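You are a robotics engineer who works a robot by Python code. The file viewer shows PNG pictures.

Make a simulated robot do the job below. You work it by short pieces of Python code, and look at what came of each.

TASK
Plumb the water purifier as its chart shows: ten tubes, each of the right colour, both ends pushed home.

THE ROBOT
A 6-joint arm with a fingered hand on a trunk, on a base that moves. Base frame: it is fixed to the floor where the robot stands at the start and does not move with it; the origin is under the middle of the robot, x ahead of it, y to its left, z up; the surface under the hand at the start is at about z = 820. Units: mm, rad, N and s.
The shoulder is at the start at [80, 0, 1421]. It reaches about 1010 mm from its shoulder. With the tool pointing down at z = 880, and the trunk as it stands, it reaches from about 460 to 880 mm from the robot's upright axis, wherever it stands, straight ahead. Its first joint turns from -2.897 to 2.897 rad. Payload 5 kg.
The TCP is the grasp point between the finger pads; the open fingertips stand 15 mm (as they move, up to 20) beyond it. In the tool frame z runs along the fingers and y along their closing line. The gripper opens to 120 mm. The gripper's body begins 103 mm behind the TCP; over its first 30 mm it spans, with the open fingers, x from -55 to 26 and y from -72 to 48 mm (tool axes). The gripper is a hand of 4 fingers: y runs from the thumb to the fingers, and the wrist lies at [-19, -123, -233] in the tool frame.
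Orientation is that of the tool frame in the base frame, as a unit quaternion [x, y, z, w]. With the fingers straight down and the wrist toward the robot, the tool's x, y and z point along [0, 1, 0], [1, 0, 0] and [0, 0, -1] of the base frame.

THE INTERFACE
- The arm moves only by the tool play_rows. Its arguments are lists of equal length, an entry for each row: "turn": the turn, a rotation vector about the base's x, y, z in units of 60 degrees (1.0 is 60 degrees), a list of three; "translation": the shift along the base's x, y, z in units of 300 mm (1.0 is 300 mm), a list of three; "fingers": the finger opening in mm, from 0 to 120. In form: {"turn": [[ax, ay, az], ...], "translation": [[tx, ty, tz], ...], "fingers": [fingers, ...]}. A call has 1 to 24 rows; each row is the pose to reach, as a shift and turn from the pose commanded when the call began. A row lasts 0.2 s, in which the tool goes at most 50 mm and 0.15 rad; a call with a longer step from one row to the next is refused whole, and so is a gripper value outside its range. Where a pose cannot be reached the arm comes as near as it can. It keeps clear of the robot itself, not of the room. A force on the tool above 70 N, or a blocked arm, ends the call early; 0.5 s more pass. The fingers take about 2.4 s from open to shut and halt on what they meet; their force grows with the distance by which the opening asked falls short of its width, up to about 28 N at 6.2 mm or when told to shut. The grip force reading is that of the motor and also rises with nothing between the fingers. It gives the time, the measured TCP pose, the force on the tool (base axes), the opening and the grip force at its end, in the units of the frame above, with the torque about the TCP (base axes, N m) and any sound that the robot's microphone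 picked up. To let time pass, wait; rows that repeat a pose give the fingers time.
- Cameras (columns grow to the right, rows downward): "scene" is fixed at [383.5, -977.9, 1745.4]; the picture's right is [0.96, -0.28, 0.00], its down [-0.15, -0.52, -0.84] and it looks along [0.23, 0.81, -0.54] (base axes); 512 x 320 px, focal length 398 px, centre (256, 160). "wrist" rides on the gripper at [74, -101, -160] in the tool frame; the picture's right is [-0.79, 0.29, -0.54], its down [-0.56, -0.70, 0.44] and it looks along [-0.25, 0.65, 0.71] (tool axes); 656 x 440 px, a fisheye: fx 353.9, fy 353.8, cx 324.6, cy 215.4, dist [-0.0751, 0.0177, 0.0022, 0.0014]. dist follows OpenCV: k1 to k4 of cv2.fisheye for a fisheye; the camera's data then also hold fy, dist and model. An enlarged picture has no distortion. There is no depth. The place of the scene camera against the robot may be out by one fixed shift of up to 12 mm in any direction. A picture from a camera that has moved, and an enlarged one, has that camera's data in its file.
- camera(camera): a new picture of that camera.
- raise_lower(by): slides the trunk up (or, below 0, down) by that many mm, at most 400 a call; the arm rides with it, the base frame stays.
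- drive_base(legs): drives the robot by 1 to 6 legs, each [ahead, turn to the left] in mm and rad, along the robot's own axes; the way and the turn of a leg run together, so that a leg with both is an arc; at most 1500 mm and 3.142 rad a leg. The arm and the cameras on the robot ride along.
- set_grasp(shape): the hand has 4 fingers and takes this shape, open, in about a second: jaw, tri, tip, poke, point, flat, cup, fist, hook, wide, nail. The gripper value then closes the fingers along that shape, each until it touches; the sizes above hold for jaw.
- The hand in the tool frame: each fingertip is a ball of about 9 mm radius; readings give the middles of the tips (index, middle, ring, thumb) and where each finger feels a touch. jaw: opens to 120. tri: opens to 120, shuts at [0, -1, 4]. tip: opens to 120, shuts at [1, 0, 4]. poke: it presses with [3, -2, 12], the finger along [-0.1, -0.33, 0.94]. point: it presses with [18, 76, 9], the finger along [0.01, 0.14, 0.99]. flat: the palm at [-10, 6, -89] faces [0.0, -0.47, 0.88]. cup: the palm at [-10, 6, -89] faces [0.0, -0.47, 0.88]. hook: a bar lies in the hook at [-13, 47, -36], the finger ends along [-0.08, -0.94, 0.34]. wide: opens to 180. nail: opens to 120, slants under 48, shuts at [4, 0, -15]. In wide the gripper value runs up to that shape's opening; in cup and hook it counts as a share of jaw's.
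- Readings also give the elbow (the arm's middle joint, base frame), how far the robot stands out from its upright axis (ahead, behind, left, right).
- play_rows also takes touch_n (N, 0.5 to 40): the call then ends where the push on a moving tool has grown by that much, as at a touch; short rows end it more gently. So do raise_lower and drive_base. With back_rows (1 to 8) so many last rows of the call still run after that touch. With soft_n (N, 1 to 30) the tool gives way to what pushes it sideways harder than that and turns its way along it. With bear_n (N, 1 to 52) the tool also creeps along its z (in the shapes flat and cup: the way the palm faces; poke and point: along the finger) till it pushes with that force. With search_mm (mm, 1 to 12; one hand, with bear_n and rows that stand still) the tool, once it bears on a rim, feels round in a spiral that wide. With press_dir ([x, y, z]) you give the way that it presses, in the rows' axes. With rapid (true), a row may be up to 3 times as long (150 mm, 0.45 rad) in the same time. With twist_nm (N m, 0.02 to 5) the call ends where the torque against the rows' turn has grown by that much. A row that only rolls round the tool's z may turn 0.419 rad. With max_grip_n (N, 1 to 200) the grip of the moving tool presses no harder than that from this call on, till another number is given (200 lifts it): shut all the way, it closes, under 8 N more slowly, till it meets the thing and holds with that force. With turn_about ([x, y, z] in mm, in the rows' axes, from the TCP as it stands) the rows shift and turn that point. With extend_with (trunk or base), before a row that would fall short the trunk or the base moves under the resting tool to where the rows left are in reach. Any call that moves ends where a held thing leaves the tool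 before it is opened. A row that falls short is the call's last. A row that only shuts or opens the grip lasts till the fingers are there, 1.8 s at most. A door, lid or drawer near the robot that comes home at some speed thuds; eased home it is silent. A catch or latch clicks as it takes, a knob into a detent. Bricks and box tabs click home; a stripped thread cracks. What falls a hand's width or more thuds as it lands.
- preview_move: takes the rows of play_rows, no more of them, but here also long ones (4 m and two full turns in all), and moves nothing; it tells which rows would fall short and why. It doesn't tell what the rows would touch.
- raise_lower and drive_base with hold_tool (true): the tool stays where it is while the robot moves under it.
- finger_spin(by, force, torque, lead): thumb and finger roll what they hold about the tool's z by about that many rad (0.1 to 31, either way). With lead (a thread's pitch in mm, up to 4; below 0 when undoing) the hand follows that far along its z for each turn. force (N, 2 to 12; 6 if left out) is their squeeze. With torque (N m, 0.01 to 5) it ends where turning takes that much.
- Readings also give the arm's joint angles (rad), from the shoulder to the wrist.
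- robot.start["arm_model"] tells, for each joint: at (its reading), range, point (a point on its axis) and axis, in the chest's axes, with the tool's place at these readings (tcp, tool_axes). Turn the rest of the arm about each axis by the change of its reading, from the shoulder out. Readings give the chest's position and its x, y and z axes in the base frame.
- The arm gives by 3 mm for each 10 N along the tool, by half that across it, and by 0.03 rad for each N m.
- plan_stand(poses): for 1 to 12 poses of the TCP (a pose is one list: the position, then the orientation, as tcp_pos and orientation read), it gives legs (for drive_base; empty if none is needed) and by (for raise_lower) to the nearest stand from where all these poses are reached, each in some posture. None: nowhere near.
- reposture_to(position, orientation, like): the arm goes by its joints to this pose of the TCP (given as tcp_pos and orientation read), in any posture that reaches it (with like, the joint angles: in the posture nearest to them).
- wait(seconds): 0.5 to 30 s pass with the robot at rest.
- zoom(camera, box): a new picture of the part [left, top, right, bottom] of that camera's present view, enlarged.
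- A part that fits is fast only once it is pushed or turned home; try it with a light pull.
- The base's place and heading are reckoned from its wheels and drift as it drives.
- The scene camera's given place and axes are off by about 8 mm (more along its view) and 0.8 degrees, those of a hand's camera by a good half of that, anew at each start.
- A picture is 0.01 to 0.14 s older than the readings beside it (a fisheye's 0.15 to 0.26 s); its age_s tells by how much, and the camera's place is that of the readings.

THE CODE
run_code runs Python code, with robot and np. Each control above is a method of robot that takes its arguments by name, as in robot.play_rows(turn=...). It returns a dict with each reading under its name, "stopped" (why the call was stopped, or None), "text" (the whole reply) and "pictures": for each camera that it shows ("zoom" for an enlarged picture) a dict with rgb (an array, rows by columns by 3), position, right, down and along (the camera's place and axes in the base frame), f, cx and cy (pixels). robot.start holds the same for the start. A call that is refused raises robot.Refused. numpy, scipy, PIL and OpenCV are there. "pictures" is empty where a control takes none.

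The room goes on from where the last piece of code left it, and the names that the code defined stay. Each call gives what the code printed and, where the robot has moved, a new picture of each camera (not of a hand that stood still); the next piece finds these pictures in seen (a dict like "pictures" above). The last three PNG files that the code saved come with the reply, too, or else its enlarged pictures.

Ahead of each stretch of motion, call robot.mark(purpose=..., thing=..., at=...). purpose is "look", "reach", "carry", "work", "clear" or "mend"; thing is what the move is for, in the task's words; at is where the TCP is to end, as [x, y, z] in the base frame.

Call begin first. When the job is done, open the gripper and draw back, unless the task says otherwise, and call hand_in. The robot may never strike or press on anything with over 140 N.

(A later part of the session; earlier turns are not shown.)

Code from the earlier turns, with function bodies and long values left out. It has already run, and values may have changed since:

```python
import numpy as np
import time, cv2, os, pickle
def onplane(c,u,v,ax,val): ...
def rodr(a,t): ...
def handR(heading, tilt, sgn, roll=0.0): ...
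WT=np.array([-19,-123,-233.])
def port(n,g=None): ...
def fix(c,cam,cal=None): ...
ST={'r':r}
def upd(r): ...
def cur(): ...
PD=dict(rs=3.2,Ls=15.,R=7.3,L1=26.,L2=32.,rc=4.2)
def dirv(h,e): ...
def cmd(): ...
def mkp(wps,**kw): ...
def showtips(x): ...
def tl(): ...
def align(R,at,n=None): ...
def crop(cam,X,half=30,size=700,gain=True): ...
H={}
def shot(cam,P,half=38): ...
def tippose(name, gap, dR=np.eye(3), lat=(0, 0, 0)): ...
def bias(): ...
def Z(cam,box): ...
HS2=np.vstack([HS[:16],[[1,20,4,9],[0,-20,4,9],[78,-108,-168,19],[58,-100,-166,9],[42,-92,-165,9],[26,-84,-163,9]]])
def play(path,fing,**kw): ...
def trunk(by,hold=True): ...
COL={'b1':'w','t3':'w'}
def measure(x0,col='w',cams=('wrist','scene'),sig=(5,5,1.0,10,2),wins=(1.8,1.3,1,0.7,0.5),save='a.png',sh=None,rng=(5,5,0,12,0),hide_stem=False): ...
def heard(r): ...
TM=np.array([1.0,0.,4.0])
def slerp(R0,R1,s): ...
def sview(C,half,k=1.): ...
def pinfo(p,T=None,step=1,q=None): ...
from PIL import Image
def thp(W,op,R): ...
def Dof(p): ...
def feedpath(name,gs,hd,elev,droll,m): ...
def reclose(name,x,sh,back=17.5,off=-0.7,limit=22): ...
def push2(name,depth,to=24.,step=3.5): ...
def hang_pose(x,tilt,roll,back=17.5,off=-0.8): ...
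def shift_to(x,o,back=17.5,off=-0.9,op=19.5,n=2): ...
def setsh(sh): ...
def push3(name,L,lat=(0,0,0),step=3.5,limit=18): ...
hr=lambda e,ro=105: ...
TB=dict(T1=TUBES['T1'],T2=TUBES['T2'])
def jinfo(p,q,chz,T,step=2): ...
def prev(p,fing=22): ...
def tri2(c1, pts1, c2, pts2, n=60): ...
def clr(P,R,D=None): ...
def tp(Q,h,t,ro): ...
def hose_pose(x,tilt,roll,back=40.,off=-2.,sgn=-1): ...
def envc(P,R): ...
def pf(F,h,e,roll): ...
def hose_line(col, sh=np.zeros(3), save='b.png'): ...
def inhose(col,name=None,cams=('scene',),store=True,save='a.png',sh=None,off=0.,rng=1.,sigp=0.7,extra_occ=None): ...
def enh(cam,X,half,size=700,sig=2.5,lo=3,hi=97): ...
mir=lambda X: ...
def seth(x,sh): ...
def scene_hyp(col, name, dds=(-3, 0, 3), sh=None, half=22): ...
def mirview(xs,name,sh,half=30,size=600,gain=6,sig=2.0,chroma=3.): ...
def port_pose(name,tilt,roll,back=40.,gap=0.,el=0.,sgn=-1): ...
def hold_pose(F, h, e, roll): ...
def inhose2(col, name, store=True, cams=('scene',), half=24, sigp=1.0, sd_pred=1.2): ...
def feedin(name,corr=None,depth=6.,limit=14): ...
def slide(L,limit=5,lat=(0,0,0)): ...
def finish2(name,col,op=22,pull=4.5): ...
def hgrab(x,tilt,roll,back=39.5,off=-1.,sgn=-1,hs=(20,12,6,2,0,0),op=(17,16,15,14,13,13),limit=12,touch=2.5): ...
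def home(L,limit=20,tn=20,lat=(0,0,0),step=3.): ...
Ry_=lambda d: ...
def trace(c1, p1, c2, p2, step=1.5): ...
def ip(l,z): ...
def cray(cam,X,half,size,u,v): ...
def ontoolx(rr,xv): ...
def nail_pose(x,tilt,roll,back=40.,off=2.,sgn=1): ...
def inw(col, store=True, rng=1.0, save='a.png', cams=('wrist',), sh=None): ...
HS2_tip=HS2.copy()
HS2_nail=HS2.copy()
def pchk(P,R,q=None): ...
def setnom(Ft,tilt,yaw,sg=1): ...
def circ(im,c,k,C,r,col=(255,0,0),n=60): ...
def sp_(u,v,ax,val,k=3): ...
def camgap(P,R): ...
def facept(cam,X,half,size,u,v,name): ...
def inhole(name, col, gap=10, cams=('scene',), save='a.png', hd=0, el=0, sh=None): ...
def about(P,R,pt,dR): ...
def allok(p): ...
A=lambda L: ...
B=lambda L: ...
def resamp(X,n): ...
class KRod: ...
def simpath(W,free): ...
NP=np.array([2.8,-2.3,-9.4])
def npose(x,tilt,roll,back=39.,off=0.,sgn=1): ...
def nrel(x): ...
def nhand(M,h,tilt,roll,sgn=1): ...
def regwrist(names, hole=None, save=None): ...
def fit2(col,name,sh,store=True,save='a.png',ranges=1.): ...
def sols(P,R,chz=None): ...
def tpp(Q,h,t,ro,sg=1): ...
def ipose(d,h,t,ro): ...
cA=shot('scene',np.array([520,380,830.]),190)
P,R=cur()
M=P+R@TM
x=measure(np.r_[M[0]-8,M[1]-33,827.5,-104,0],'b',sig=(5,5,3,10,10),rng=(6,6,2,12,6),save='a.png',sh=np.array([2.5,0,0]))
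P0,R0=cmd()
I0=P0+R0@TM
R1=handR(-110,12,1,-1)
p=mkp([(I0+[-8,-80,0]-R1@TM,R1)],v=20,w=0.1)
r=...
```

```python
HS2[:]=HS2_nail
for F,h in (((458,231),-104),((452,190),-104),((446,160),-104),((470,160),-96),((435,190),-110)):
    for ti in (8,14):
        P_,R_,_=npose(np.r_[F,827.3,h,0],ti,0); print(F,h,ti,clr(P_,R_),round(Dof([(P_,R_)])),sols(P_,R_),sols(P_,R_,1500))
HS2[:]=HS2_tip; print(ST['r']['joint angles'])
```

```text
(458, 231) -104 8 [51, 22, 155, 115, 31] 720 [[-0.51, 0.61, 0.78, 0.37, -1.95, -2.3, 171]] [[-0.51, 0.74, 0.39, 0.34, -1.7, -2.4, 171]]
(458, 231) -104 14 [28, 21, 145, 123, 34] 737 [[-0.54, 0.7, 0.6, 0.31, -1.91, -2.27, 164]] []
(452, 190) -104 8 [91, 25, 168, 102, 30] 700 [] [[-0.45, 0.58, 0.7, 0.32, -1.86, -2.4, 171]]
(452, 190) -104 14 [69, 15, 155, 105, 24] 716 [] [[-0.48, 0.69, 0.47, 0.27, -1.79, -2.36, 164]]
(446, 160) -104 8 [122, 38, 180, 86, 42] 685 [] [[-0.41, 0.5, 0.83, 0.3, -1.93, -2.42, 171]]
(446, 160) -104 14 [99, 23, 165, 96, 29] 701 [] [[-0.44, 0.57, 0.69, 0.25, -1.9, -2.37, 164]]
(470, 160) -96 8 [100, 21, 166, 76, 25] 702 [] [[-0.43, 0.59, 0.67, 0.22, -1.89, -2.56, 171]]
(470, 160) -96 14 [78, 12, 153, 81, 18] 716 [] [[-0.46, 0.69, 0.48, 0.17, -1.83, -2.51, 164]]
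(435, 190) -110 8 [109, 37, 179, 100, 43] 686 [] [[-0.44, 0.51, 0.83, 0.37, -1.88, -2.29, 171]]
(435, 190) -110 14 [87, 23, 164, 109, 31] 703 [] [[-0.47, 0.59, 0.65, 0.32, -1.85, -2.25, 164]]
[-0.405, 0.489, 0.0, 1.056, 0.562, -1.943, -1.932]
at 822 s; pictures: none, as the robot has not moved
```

```python
HS2[:]=HS2_nail; x=np.array([457.5,231.2,827.3,-104,0]); P0,R0=cmd()
Pk,Rk,upk=npose(x,12,0,40,0); robot.mark(purpose='reach',thing='blue tube end',at=Pk.round().tolist())
r=play([(P0+[0.5,2,2],R0),(P0+[1,4,9],R0),(P0+[1,5,14],R0)],12); r=upd(robot.set_grasp(shape='nail'))
p=mkp([(Pk+upk*14,Rk)],v=20,w=0.07); print(len(p),allok(p))
r=play(p+p[-1:]*max(1,10-len(p)),16); tl(); print(r['stopped'],r['wrist_force'])
x=measure(x,'b',cams=('wrist',),sig=(5,5,0.3,10,3),rng=(6,6,0,10,0),save='a.png'); showtips(x); nrel(x)
Image.fromarray(sview((520,380,830),190,0.9)).save('b.png')
```

```text
8 True
   idx [3.9, 16.5, -14.6] thb [2.5, -20.8, -17.8] touch None None gap 18.8 grip 2.9
None [0.0, 0.1, -0.2]
plug [ 459.52  230.71  827.3  -100.67    0.  ] [(0.0, 109)] sd [ 5.    5.    0.3  10.    2.87]
  tips (fwd,left,up) [-42.19 -18.77  17.96 -41.82  18.58  20.88] touch [None, None]
  pocket: 41.0 behind, -0.0 to +y, 12.7 above; tilt 12 yaw -4
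at 826 s; pictures: scene, wrist, a.png, b.png
```

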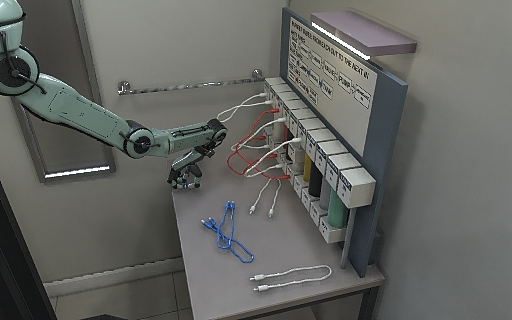

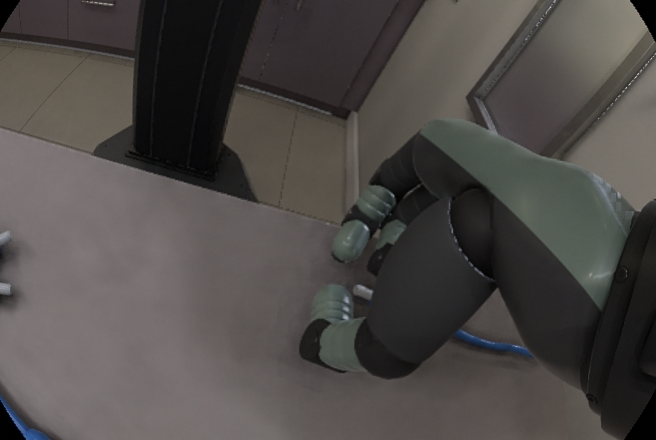

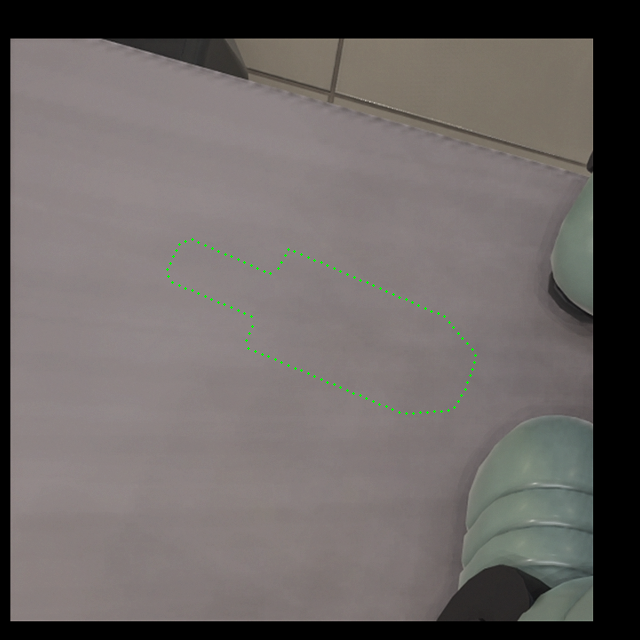

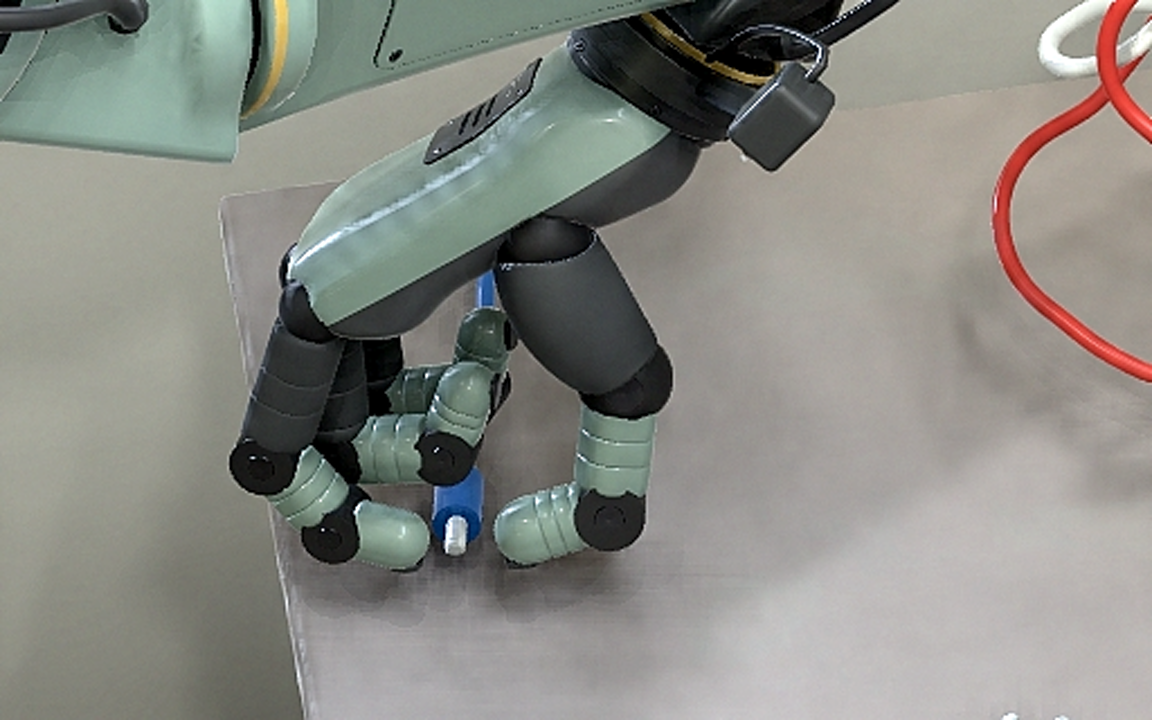

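```python
cA=shot('scene',np.array([520,380,830.]),190); print(onplane(cA,456/2.25,522/2.25,2,827.3),onplane(cA,455/2.25,548/2.25,2,827.3),onplane(cA,486/2.25,285/2.25,2,823.5))
Image.fromarray(cv2.resize(cA['rgb'],None,fx=2.25,fy=2.25,interpolation=cv2.INTER_CUBIC)).save('b.png')
```

```text
[471.45 304.74 827.3 ] [469.46 291.27 827.3 ] [498.14 441.23 823.5 ]
at 826 s; pictures: b.png
```

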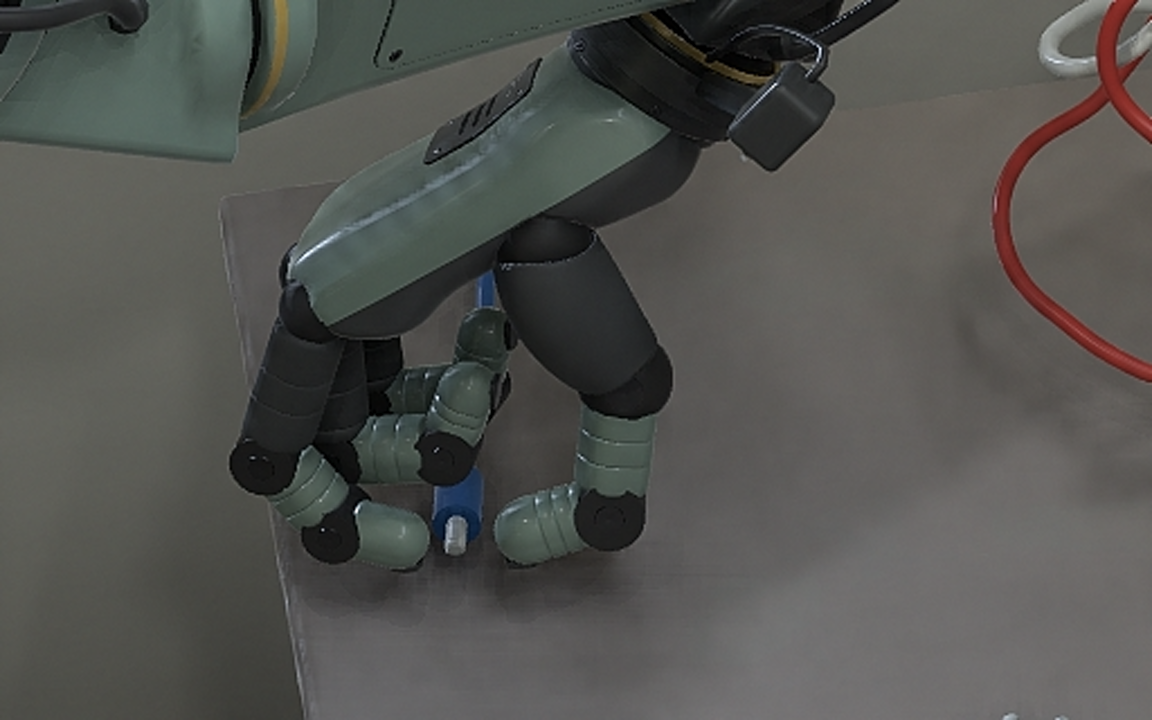

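```python
x=np.array([469,304.7,827.3,-101,0]); M=x[:3]-41*dirv(x[3],0)
for h in (-101,-110,-118):
    for ti in (0,6,12,16):
        R_=handR(h,ti,1,-2); P_=M-R_@NP; print(h,ti,clr(P_,R_),round(Dof([(P_,R_)])),[ (z,s[0][1:5:1]) for z in (1452,1420,1390,1360) for s in [sols(P_,R_,z)] if s])
```

```text
-101 0 [0, 37, 136, 139, 49] 748 [(1452, [0.83, 0.36, 0.46, -1.71]), (1420, [0.73, 0.66, 0.48, -1.89]), (1390, [0.7, 0.81, 0.5, -1.99])]
-101 6 [-21, 47, 130, 151, 61] 764 [(1420, [0.86, 0.4, 0.41, -1.81]), (1390, [0.78, 0.65, 0.44, -1.97])]
-101 12 [-40, 56, 123, 164, 75] 781 [(1390, [0.94, 0.3, 0.37, -1.85])]
-101 16 [-46, 57, 119, 172, 81] 793 [(1360, [0.95, 0.37, 0.35, -1.96])]
-110 0 [20, 29, 138, 141, 38] 738 [(1452, [0.73, 0.58, 0.52, -1.75]), (1420, [0.67, 0.78, 0.54, -1.87]), (1390, [0.65, 0.91, 0.56, -1.96])]
-110 6 [-4, 33, 130, 149, 45] 755 [(1420, [0.77, 0.57, 0.49, -1.84]), (1390, [0.73, 0.75, 0.51, -1.95])]
-110 12 [-27, 39, 121, 158, 55] 773 [(1390, [0.84, 0.51, 0.45, -1.9])]
-110 16 [-41, 43, 115, 165, 63] 786 [(1360, [0.87, 0.52, 0.44, -1.99])]
-118 0 [37, 25, 142, 144, 34] 727 [(1452, [0.66, 0.71, 0.57, -1.74]), (1420, [0.62, 0.87, 0.59, -1.84]), (1390, [0.6, 0.99, 0.61, -1.93]), (1360, [0.6, 1.09, 0.63, -2.0])]
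-118 6 [14, 24, 132, 151, 34] 745 [(1452, [0.79, 0.44, 0.53, -1.68]), (1420, [0.71, 0.7, 0.54, -1.83]), (1390, [0.68, 0.84, 0.56, -1.93])]
-118 12 [-8, 26, 121, 156, 39] 765 [(1420, [0.87, 0.36, 0.49, -1.75]), (1390, [0.78, 0.64, 0.52, -1.91])]
-118 16 [-22, 28, 114, 161, 44] 779 [(1390, [0.89, 0.4, 0.48, -1.84]), (1360, [0.82, 0.64, 0.51, -1.99])]
at 826 s; pictures: none, as the robot has not moved
```

```python
Rk=handR(-112,1,1,-4); Pk=M-Rk@NP; P0,R0=cmd(); b=bias(); print(Dof([(Pk,Rk)]))
p=mkp([(P0+[2,10,9],slerp(R0,Rk,0.35)),(Pk+[-2,-10,21]-b,Rk),(Pk+[0,0,11]-b,Rk)],v=25,w=0.1); print(len(p),allok(p))
robot.mark(purpose='mend',thing='blue tube end',at=Pk.round().tolist())
if allok(p):
    r=play(p+p[-1:],16); tl(); print(r['stopped'],r['wrist_force'])
    x=measure(x,'b',cams=('wrist',),sig=(5,5,0.3,10,3),rng=(6,6,0,10,0),save='a.png'); showtips(x); nrel(x)
```

```text
744.3505621157592
6 True
   idx [3.9, 16.5, -14.6] thb [2.7, -18.2, -16.1] touch None None gap 17.2 grip 0.2
None [0.7, -0.2, 0.6]
plug [469.88 304.28 827.3  -99.19   2.71] [(0.98, 102)] sd [0.17 0.15 0.3  0.43 0.64]
  tips (fwd,left,up) [-41.36 -17.3   20.37 -34.73  16.79  19.13] touch [None, None]
  pocket: 38.4 behind, 0.3 to +y, 13.7 above; tilt -2 yaw -13
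at 828 s; pictures: scene, wrist, a.png
```

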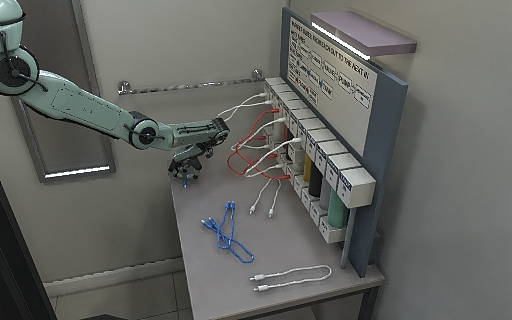

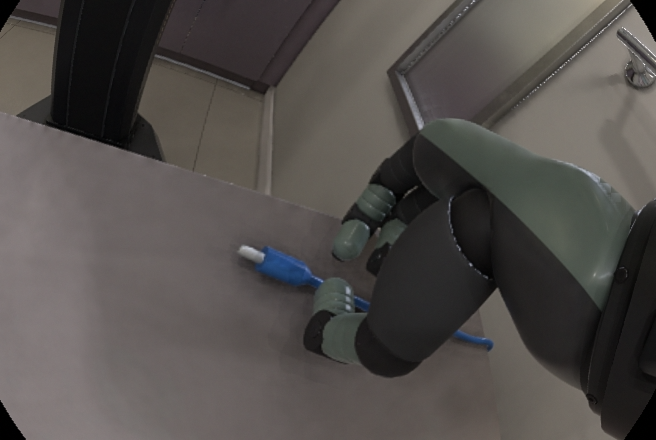

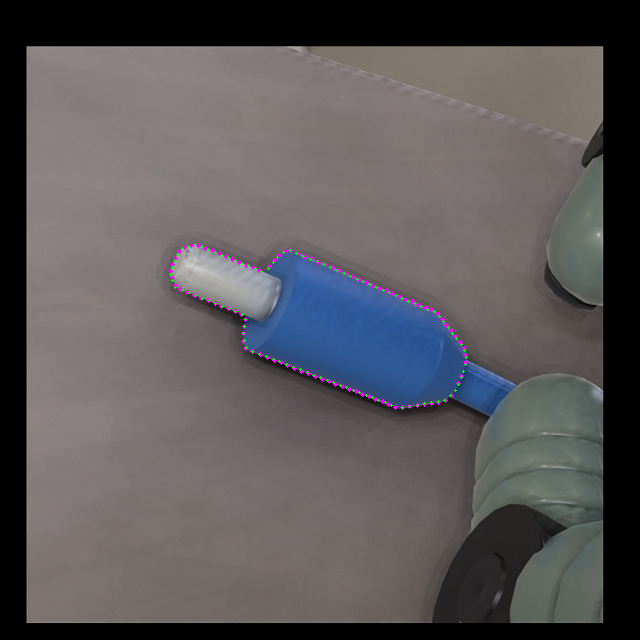

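```python
a=dirv(x[3],0); P0,R0=cmd(); R1=rodr(a,np.radians(1.5))@R0; m=NP; S0=P0+R0@m
p=[(S0-a*f_+[0,0,h]-R1@m,R1) for f_,h in ((1.5,-3),(3,-7),(3,-10.5),(3,-13),(3,-14.5),(3,-16))]; print(allok(p),Dof(p))
r=play(p,16,touch_n=3); print(r['stopped'] and r['stopped'][:17],r['wrist_force']); showtips(x)
r=play([cmd()]*2,0,max_grip_n=5,bear_n=3,press_dir=[0,0,-1]); tl(); showtips(x); print(r['wrist_force'])
H['Ft']=NP+41*np.array([1,0,0.]); H['at']=np.array([1,0,0.]); x=inw('b',rng=1.4)
```

```text
True 741.7178023027909
None [0.2, 0.5, 1.3]
  tips (fwd,left,up) [-46.33 -18.06   4.5  -39.66  16.04   4.25] touch [None, array([-39.92,  16.07,  -6.06])]
   idx [6.6, 8.2, -15.1] thb [2.8, -12.9, -16.1] touch [11.5, 1.3, -5.0] [2.6, -12.3, -5.9] gap 0.0 grip 5.1
  tips (fwd,left,up) [-42.22 -11.07   4.68 -41.14  10.37   4.75] touch [array([-36.38,  -5.88,  -5.93]), array([-41.95,   9.41,  -5.39])]
[0.7, 1.5, 2.9]
held [ 467.55  303.04  827.96 -100.33    1.14] [(0.96, 102)] sd [1.08 0.73 1.77 1.08 1.59] Ft [ 47.41 -10.55 -13.45] tilt -1.1 yaw -11.8 back 43.4 off [0.2 0.7 3. ]
at 832 s; pictures: scene, wrist, a.png
```

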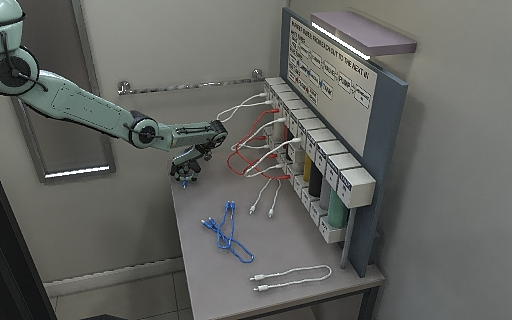

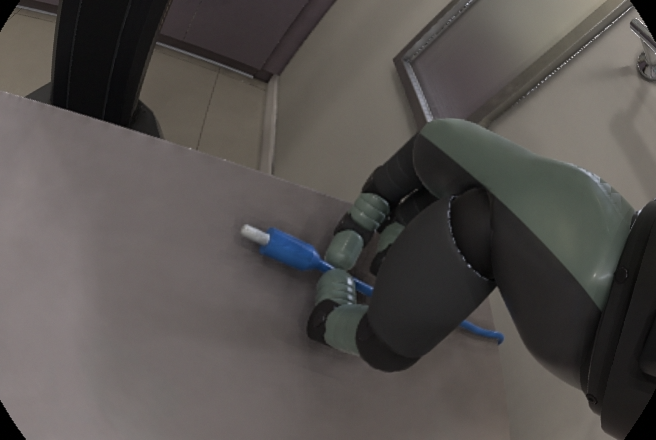

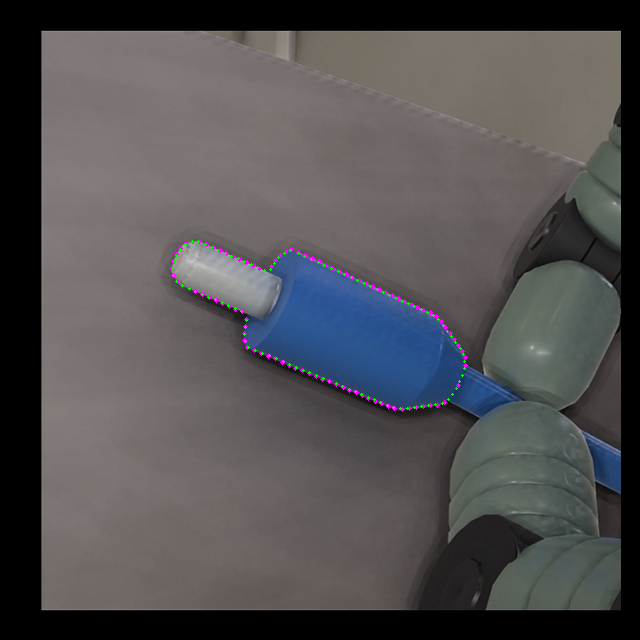

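```python
P,R=cur(); setnom([45,-9,-9],4,-9)
W=[((455,250,850),228,-3,-3),((440,200,960),190,10,0),((480,140,1120),145,30,0),((560,40,1260),85,50,0),((660,-80,1280),20,52,8),((665,-90,1180),0,42,40)]
p=mkp([hold_pose(*w) for w in W],v=42,w=0.14); print(len(p),allok(p)); pinfo(p,TB,3); print(Dof(p))
setnom([41,-9,-1],13,-8)
for ro in (90,100,110,120):
    for dh in (0,-6):
        for g in (30,-6):
            P_,R_=hold_pose(port('m4')-[g,0,0],dh,0,ro); print(ro,dh,g,camgap(P_+[3,0,0],R_),clr(P_,R_)[3:],round(Dof([(P_,R_)])),round(np.linalg.norm(P_+R_@WT-[80,0,1380])),sols(P_,R_,1380))
```

```text
35 False
0  [476. 345. 817.] [-0.53  0.7   0.62  0.55 -1.74 -2.2 ] arm 169 env 1 T2 22
3  [482. 295. 838.] [-0.39  0.47  1.09  0.66 -1.81 -1.85] arm 187 env 22 
6  [483. 248. 890.] [-0.28  0.35  1.42  0.71 -1.88 -1.41] arm 216 env 75 
9  [484. 203. 951.] [-0.17  0.31  1.66  0.74 -1.97 -0.97] arm 232 env 136 
12 NO [ 496.  161. 1022.] [-0.01  0.33  1.8   0.86 -2.01 -0.55] arm 242 env 204 
15 NO [ 510.  119. 1091.] [ 0.14  0.36  1.93  0.95 -2.01 -0.12] arm 256 env 233 
18  [ 530.   80. 1141.] [ 0.29  0.34  2.06  1.01 -1.98  0.22] arm 260 env 235 
21  [ 549.   41. 1191.] [ 0.39  0.33  2.21  0.97 -1.89  0.57] arm 264 env 245 
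24  [ 575.    1. 1221.] [ 0.42  0.31  2.34  0.77 -1.81  0.88] arm 267 env 239 
27  [ 609.  -42. 1229.] [ 0.34  0.29  2.41  0.39 -1.75  1.13] arm 265 env 227 
30  [ 640.  -82. 1229.] [ 0.22  0.33  2.38 -0.   -1.76  1.39] arm 259 env 210 
33  [ 639.  -84. 1151.] [ 0.33  0.31  2.21  0.24 -1.83  1.53] arm 263 env 198 
34  [ 639.  -84. 1142.] [ 0.34  0.31  2.18  0.28 -1.83  1.54] arm 263 env 199 
734.5525731989625
90 0 30 -2.9 [7, 50] 719 690 [[0.1, 0.75, 1.02, 0.91, -1.68, 1.92, 69]]
90 0 -6 -34.3 [13, 49] 751 723 [[0.09, 0.89, 0.75, 0.9, -1.59, 1.82, 33]]
90 -6 30 15.0 [-1, 46] 699 669 [[0.08, 0.68, 1.15, 0.89, -1.62, 2.04, 91]]
90 -6 -6 -21.0 [3, 47] 731 702 [[0.08, 0.8, 0.93, 0.89, -1.55, 1.96, 55]]
100 0 30 3.2 [16, 44] 739 706 [[0.13, 0.75, 0.9, 1.08, -1.63, 1.83, 69]]
100 0 -6 -12.3 [29, 45] 770 739 [[0.12, 0.93, 0.55, 1.07, -1.54, 1.69, 33]]
100 -6 30 19.6 [9, 40] 717 684 [[0.11, 0.67, 1.06, 1.06, -1.56, 1.96, 93]]
100 -6 -6 -3.1 [18, 44] 748 716 [[0.11, 0.8, 0.81, 1.07, -1.5, 1.86, 57]]
110 0 30 18.8 [24, 39] 761 725 [[0.15, 0.78, 0.73, 1.25, -1.59, 1.72, 74]]
110 0 -6 -4.4 [42, 38] 791 757 []
110 -6 30 36.2 [19, 35] 738 702 [[0.13, 0.67, 0.93, 1.24, -1.51, 1.84, 98]]
110 -6 -6 7.2 [32, 36] 769 734 [[0.13, 0.83, 0.63, 1.26, -1.46, 1.71, 63]]
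120 0 30 20.6 [26, 35] 784 746 [[0.15, 0.87, 0.43, 1.41, -1.58, 1.52, 77]]
120 0 -6 -1.7 [50, 32] 814 777 []
120 -6 30 37.9 [14, 31] 762 723 [[0.14, 0.7, 0.76, 1.43, -1.49, 1.7, 103]]
120 -6 -6 9.6 [39, 31] 792 754 []
at 832 s; pictures: none, as the robot has not moved
```

```python
setnom([45,-9,-9],4,-9)
W=[((455,250,850),228,-3,-4),((440,200,960),190,10,-10),((480,140,1120),145,30,-16),((560,40,1260),85,50,-8),((660,-80,1285),20,52,8)]
p=mkp([hold_pose(*w) for w in W],v=42,w=0.14); print(len(p),allok(p))
robot.mark(purpose='carry',thing='blue tube to MEMBRANE PURE',at=p[-1][0].round().tolist())
if allok(p):
    k=len(p)//2; r=play(p[:k],0,max_grip_n=6); tl(); print(r['stopped'],r['wrist_force'],heard(r))
    t=np.array(r['fingertips']); 
    if np.linalg.norm(t[0]-t[3])>15: r=play(p[k:],0,max_grip_n=6); tl(); print(r['stopped'],r['wrist_force'],heard(r))
    Image.fromarray(sview((640,-20,1050),300,0.8)).save('b.png')
```

```text
31 True
   idx [4.9, 8.1, -13.7] thb [3.2, -11.6, -16.3] touch None None gap 0.0 grip 5.7
None [0.2, -0.3, -0.5] []
   idx [4.9, 8.1, -13.7] thb [3.2, -11.6, -16.3] touch None None gap 0.0 grip 6.6
None [-1.1, 0.6, -1.2] []
at 839 s; pictures: scene, wrist, b.png
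```

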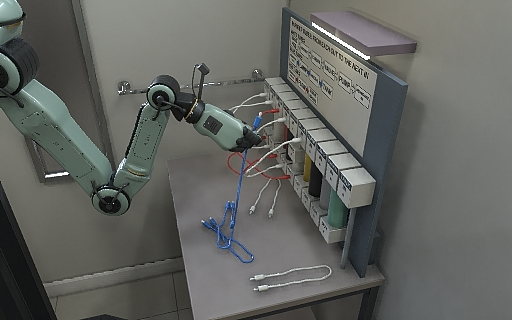

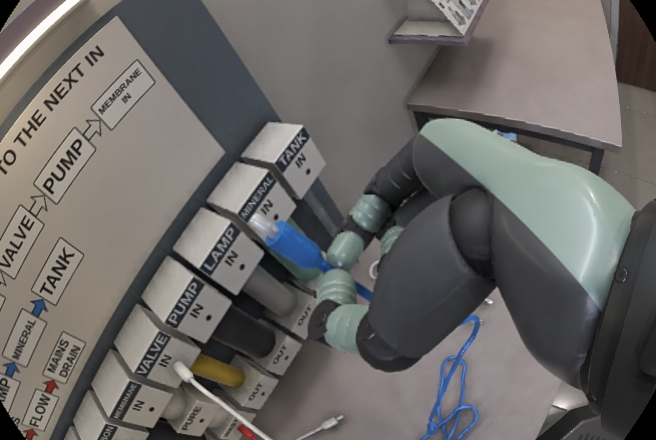

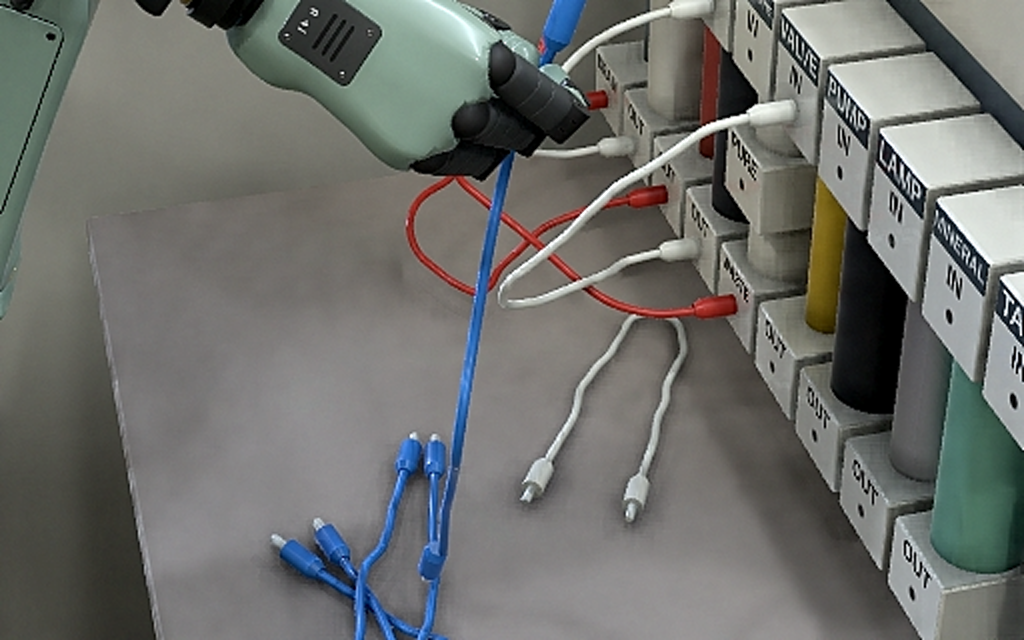

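```python
cA=shot('scene',np.array([610,-40,920.]),130); cB=fix(Z('wrist',[400,250,590,440]),'wrist')
Image.fromarray(np.hstack([cv2.resize(cA['rgb'],None,fx=2.05,fy=2.05,interpolation=cv2.INTER_CUBIC)[:656],cB['rgb']])).save('a.png'); print(cur()[0],cB['position'])
```

```text
[ 643.8  -85.6 1240.2] [ 534.22  -47.42 1412.8 ]
at 842 s; pictures: a.png
```

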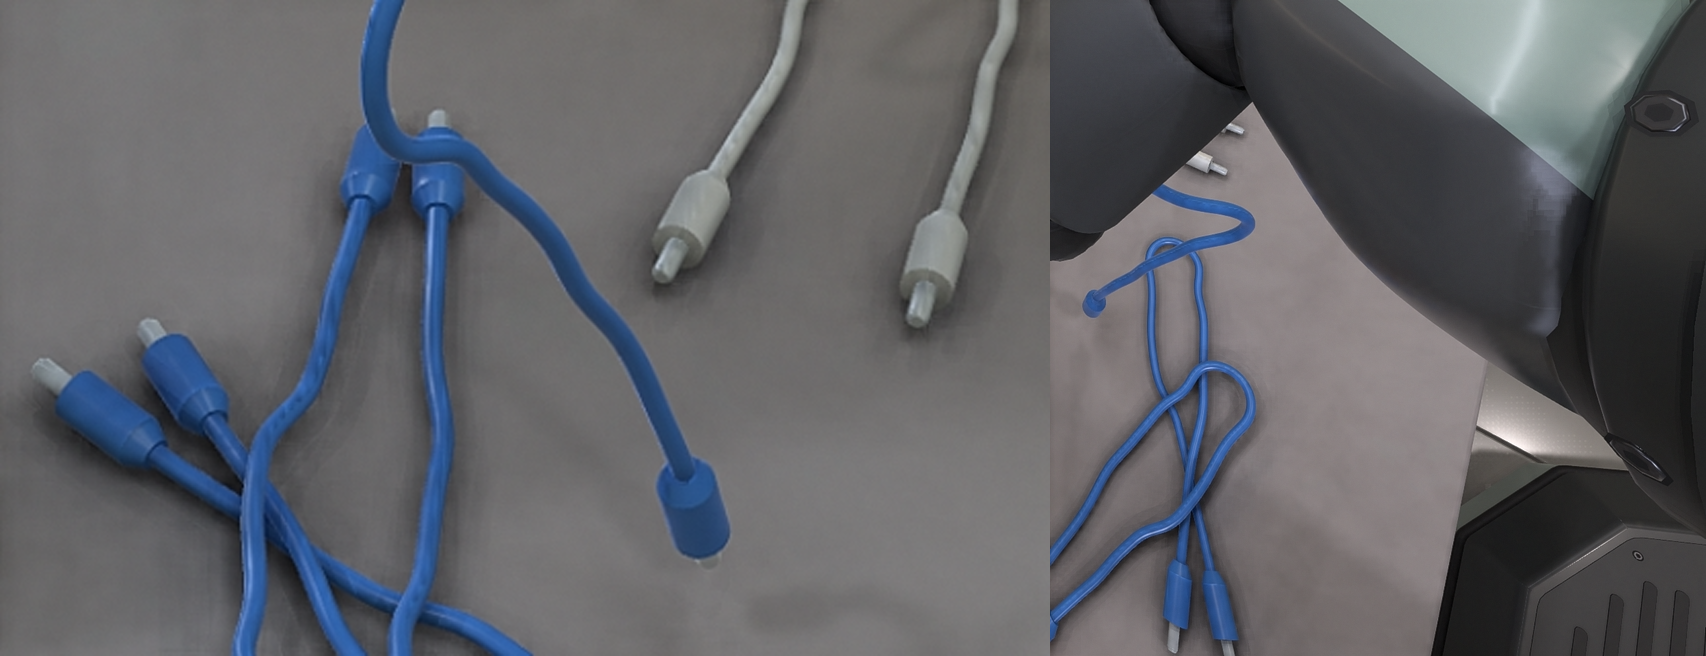

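```python
r=trunk(-105,hold=False); setnom([43,-10,-4],8,-9)
W=[((700,-75,1095),0,32,45),((740,-20,1035),-4,10,82),((785,70,1012),-6,1,100),(port('m4')-[45,0,0],-7,0,106)]
p=mkp([hold_pose(*w) for w in W],v=38); print(len(p),allok(p),Dof(p)); pinfo(p,TB,2); print([camgap(*q_) for q_ in p[-6:]])
if allok(p) and min(min(clr(*q_)) for q_ in p)>0 and min(camgap(*q_) for q_ in p)>15:
    robot.mark(purpose='carry',thing='blue tube to MEMBRANE PURE',at=p[-1][0].round().tolist())
    r=play(p+p[-1:],0,max_grip_n=6); tl(); print(r['stopped'],r['wrist_force'],heard(r))
    x=inw('b',rng=1.5); Image.fromarray(sview((700,30,930),220,0.8)).save('b.png')
```

```text
t 844.7 stop None tcp [643.2, -86.0, 1136.0] F [-0.6, 0.7, 0.2] T [0.01, -0.02, 0.04] gap 0.0 grip 6.4 q [ 0.2   0.35  2.38 -0.07 -1.76  1.4 ] chest 1348.4
    fingertips: [[4.9, 8.1, -13.7], [-10.5, -3.2, -68.8], [-32.7, -4.8, -78.2], [3.2, -11.6, -16.3]]
17 False 683.2606601744244
0  [ 645.  -85. 1131.] [ 0.21  0.36  2.37 -0.04 -1.79  1.42] arm 176 env 195 
2  [ 655.  -79. 1102.] [ 0.26  0.42  2.25  0.11 -1.9   1.52] arm 171 env 183 
4  [ 667.  -70. 1071.] [ 0.31  0.47  2.08  0.3  -1.98  1.63] arm 171 env 172 
6 NO [ 678.  -52. 1052.] [ 0.34  0.53  1.9   0.5  -2.01  1.73] arm 173 env 164 
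8 NO [ 688.  -30. 1037.] [ 0.36  0.58  1.69  0.71 -2.01  1.81] arm 178 env 135 
10  [ 702.   -2. 1024.] [ 0.36  0.62  1.46  0.89 -1.98  1.85] arm 166 env 92 
12  [ 730.   58. 1014.] [ 0.29  0.66  1.24  1.05 -1.85  1.9 ] arm 124 env 52 
14  [ 752.  126. 1010.] [ 0.19  0.67  1.1   1.16 -1.71  1.93] arm 101 env 36 T3 4
16  [ 761.  164. 1010.] [ 0.14  0.67  1.07  1.2  -1.63  1.93] arm 96 env 30 T3 9
[72.6, 53.1, 40.1, 36.8, 36.8, 37.2]
at 845 s; pictures: scene, wrist
```

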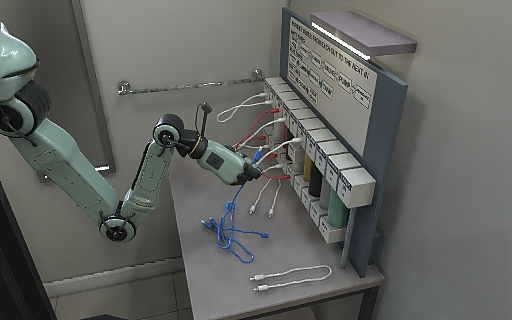

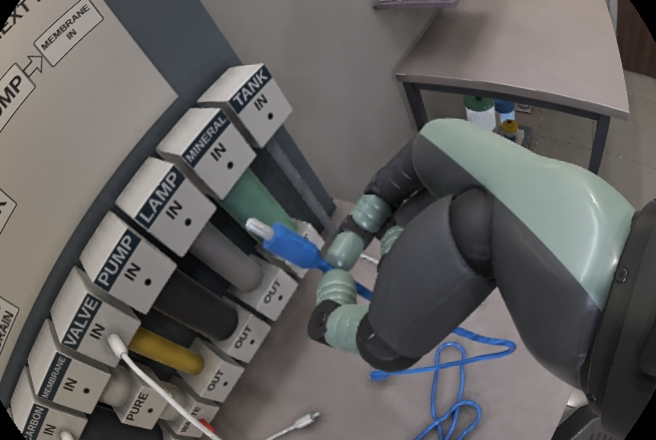

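```python
W=[((700,-75,1095),-2,38,52),((742,-20,1035),-8,17,88),((788,70,1012),-7,2,102),(port('m4')-[45,0,0],-7,0,106)]
p=mkp([hold_pose(*w) for w in W],v=38); print(len(p),allok(p),Dof(p),min(min(clr(*q_)) for q_ in p),min(camgap(*q_) for q_ in p))
if allok(p) and min(min(clr(*q_)) for q_ in p)>0 and min(camgap(*q_) for q_ in p)>15:
    robot.mark(purpose='carry',thing='blue tube to MEMBRANE PURE',at=p[-1][0].round().tolist())
    r=play(p+p[-1:],0,max_grip_n=6); tl(); print(r['stopped'],r['wrist_force'],heard(r))
    Image.fromarray(sview((700,30,930),220,0.8)).save('b.png'); x=inw('b',rng=1.5)
```

```text
17 True 683.2606601744245 6 37.2
   idx [4.9, 8.1, -13.7] thb [3.2, -11.6, -16.3] touch None None gap 0.0 grip 5.8
None [-0.5, -0.3, -0.1] []
held [ 805.08  138.42 1004.3   -13.3    -7.47] [(0.96, 104)] sd [0.13 1.77 0.58 2.18 0.79] Ft [ 47.63  -6.72 -12.96] tilt -0.2 yaw -3.5 back 43.8 off [-0.1 -2.3  2.2]
at 849 s; pictures: scene, wrist, b.png, a.png
```

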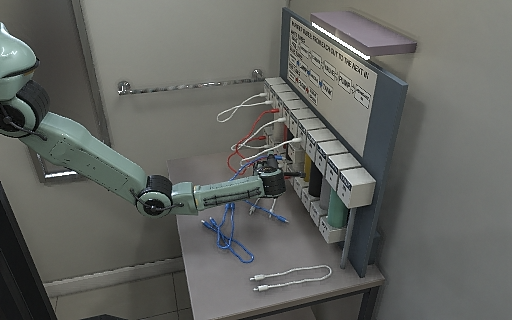

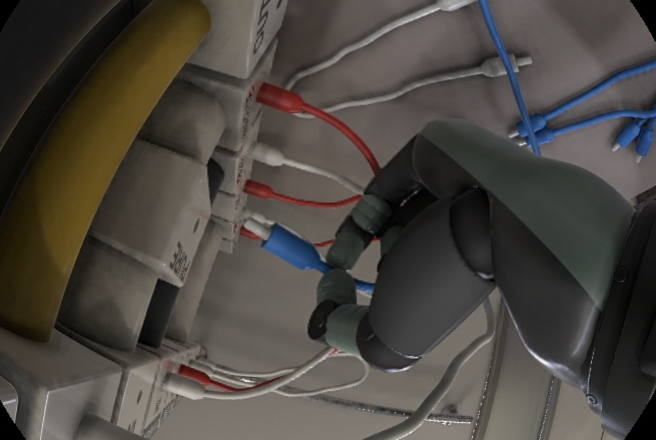

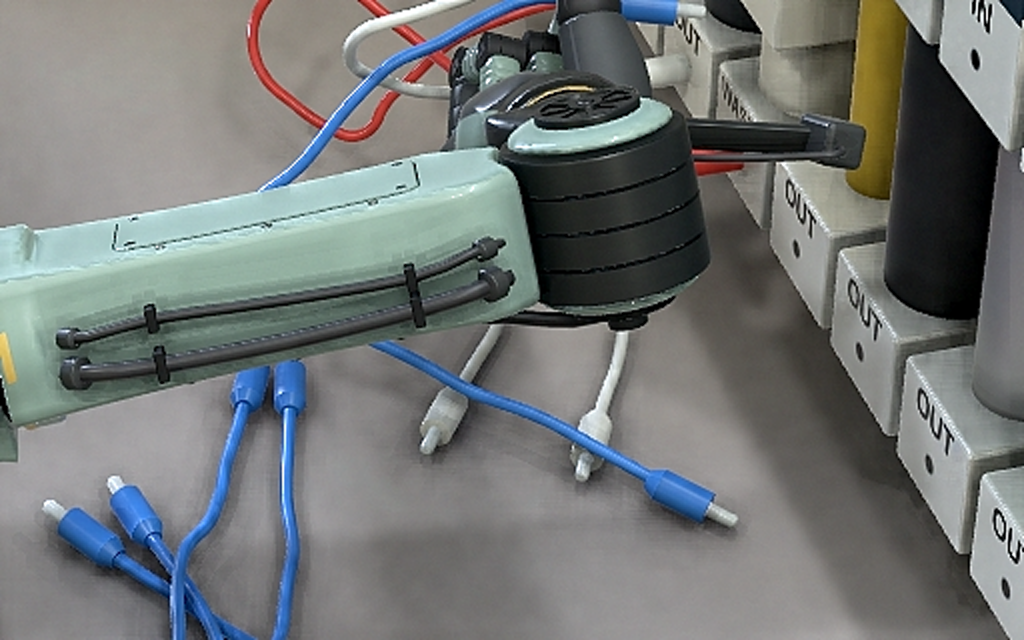

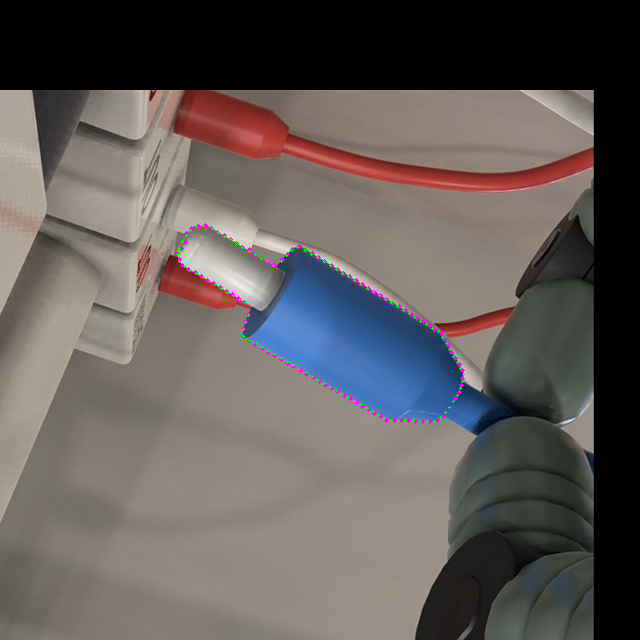

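```python
COL.update({'t0':'w','t1':'w','b1':'w','t3':'w','b0':'r','b2':'r','t5':'w','b3':'w','b4':'r','t2':'r'})
sh=regwrist(['b4','b3','t3'],'m4','b.png'); print(sh)
x=fit2('b','m4',sh,ranges=0.7); P,R=cur(); print(H['Ft'],H['Ft']-((H['Ft']-NP)@H['at'])*H['at']-NP,(H['Ft']-NP)@H['at'],camgap(P+sh,R))
```

```text
b4 (1.0, 80) [ 2.71 -0.96 -0.44] [-0.73  0.21]
   b3 (0.94, 78) [ 2.9  -0.87 -0.23] [-0.96  0.9 ]
   t3 (0.92, 83) [ 3.48 -0.64  0.64] [-1.47  2.43]
[ 2.9  -1.9   0.35]
fit [ 807.79  137.65 1004.29  -14.38   -7.22] [(0.98, 105), (0.92, 86)] sd [0.06 0.22 0.1  0.66 0.31] sh [ 2.9  -1.9   0.35] tip-port [-26.03 -13.99  -7.56] tilt -1.1 yaw -4.0
[ 47.28  -6.03 -12.05] [-0.08 -0.61 -1.77] 44.67937691413592 33.2
at 849 s; pictures: b.png, a.png
```

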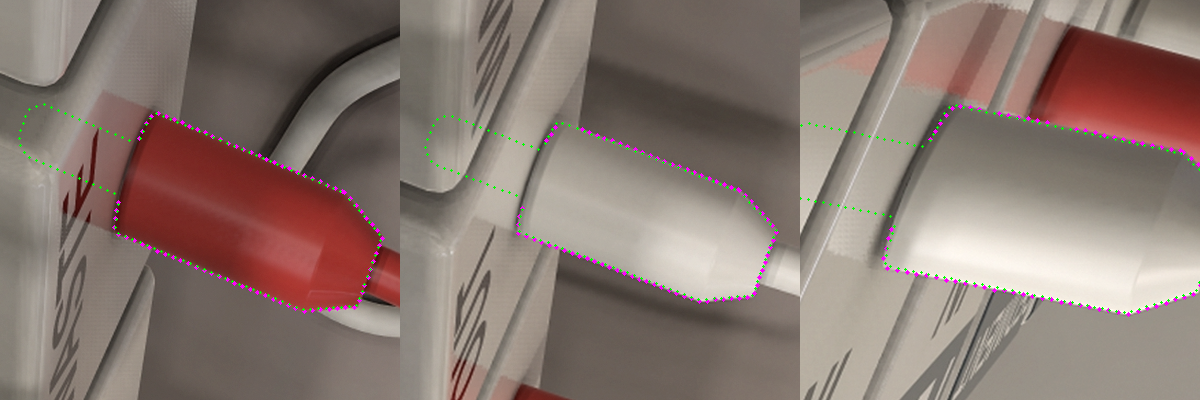

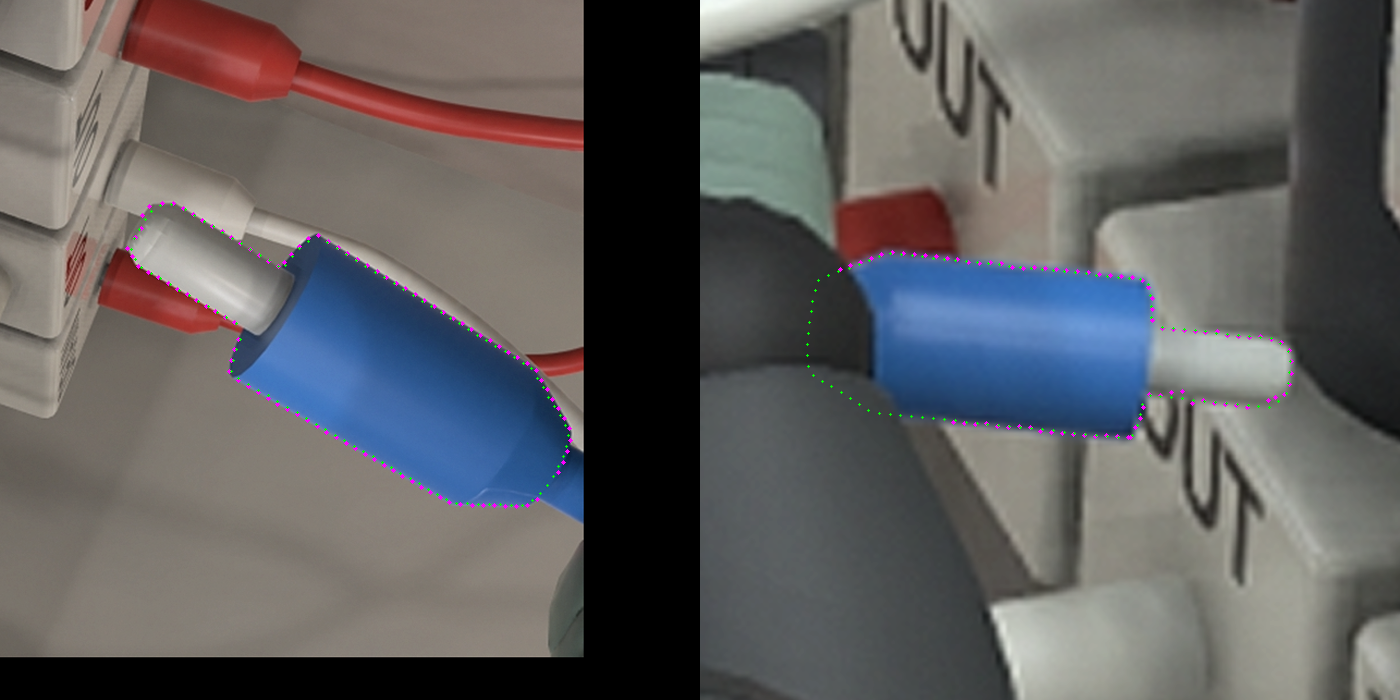

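```python
def aimpose(name,gap,hd,el,droll,lat=(0,0,0)):
    Rt=H['dR']@cmd()[1]; n=dirv(hd,el); dR=rodr(n,np.radians(droll))@align(Rt,H['at'],n)@Rt.T
    return tippose(name,gap,dR,lat)
for dr in (0,5,10,15):
    o=[]
    for hd,gap,lat in ((-14,-3,(0,0,0)),(-18,-27,(0,-17,0)),(-20,-27,(0,-19,0))):
        P_,R_=aimpose('m4',gap,hd,0,dr,lat); o.append((camgap(P_+H['b'],R_),clr(P_+H['b'],R_)[3:],round(Dof([(P_,R_)])),allok([(P_,R_)])))
    print(dr,o)
```

```text
0 [(np.float64(8.9), [18, 35], 702, True), (6.1, [31, 39], 710, True), (7.0, [29, 39], 703, True)]
5 [(np.float64(11.6), [25, 34], 710, True), (np.float64(10.9), [38, 36], 718, True), (np.float64(16.0), [36, 36], 711, True)]
10 [(np.float64(13.5), [32, 32], 719, True), (np.float64(13.6), [45, 33], 727, True), (np.float64(18.7), [42, 33], 720, True)]
15 [(np.float64(14.6), [28, 31], 729, True), (np.float64(14.2), [49, 30], 737, True), (np.float64(18.9), [48, 30], 730, True)]
at 849 s; pictures: none, as the robot has not moved
```

```python
def approach(name,gap,hd,el,droll,n=6,limit=6):
    a=dirv(hd,el); lat=-a/a[0]*[0,1,1]*(gap+1); P1,R1=aimpose(name,gap,hd,el,droll,lat); P0,R0=cmd(); Tt=H['Ft']+PD['Ls']*H['at']; T0=P0+H['dR']@R0@Tt; d=P1+H['dR']@R1@Tt-T0; p=[]
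    for i in range(n):
        s1=min(1,(i+1)/(n-1)); s1=s1*s1*(3-2*s1); s2=min(1,(i+1)/(n-2)); R_=slerp(R0,R1,s2); p.append((T0+d*[s1,s2,s2]-H['dR']@R_@Tt,R_))
    print(' path ok',allok(p),'cam',min(camgap(P_+H['b'],R_) for P_,R_ in p),'tubes',clr(p[-1][0]+H['b'],R1))
    if allok(p): r=play(p,0,max_grip_n=limit); tl(); print(r['stopped'],r['wrist_force'],heard(r))
approach('m4',4.5,-13,0,6)
sh=regwrist(['b4','b3','t3'],'m4'); x=fit2('b','m4',sh,ranges=0.5,save='b.png')
Image.fromarray(np.hstack([crop(k,port('m4'),12,700) for k in ('wrist','scene')])).save('a.png')
```

```text
path ok True cam 15.6 tubes [229, 90, 137, 24, 31]
   idx [4.9, 8.1, -13.7] thb [3.2, -11.6, -16.3] touch None None gap 0.0 grip 6.4
None [-0.5, 0.6, -0.1] []
   b4 (1.0, 79) [ 3.59 -0.18  0.58] [-0.41  0.01]
   b3 (0.92, 78) [3.76 0.24 0.81] [0.36 0.3 ]
   t3 (0.72, 82) [ 4.56 -0.55  2.56] [-0.06  2.86]
fit [ 828.34  153.52 1008.99  -12.79   -1.85] [(0.84, 104), (0.93, 100)] sd [0.07 0.17 0.08 0.59 0.28] sh [ 3.87 -2.06  2.13] tip-port [-5.3   2.23 -1.57] tilt -1.5 yaw -2.1
at 850 s; pictures: scene, wrist, b.png, a.png
```

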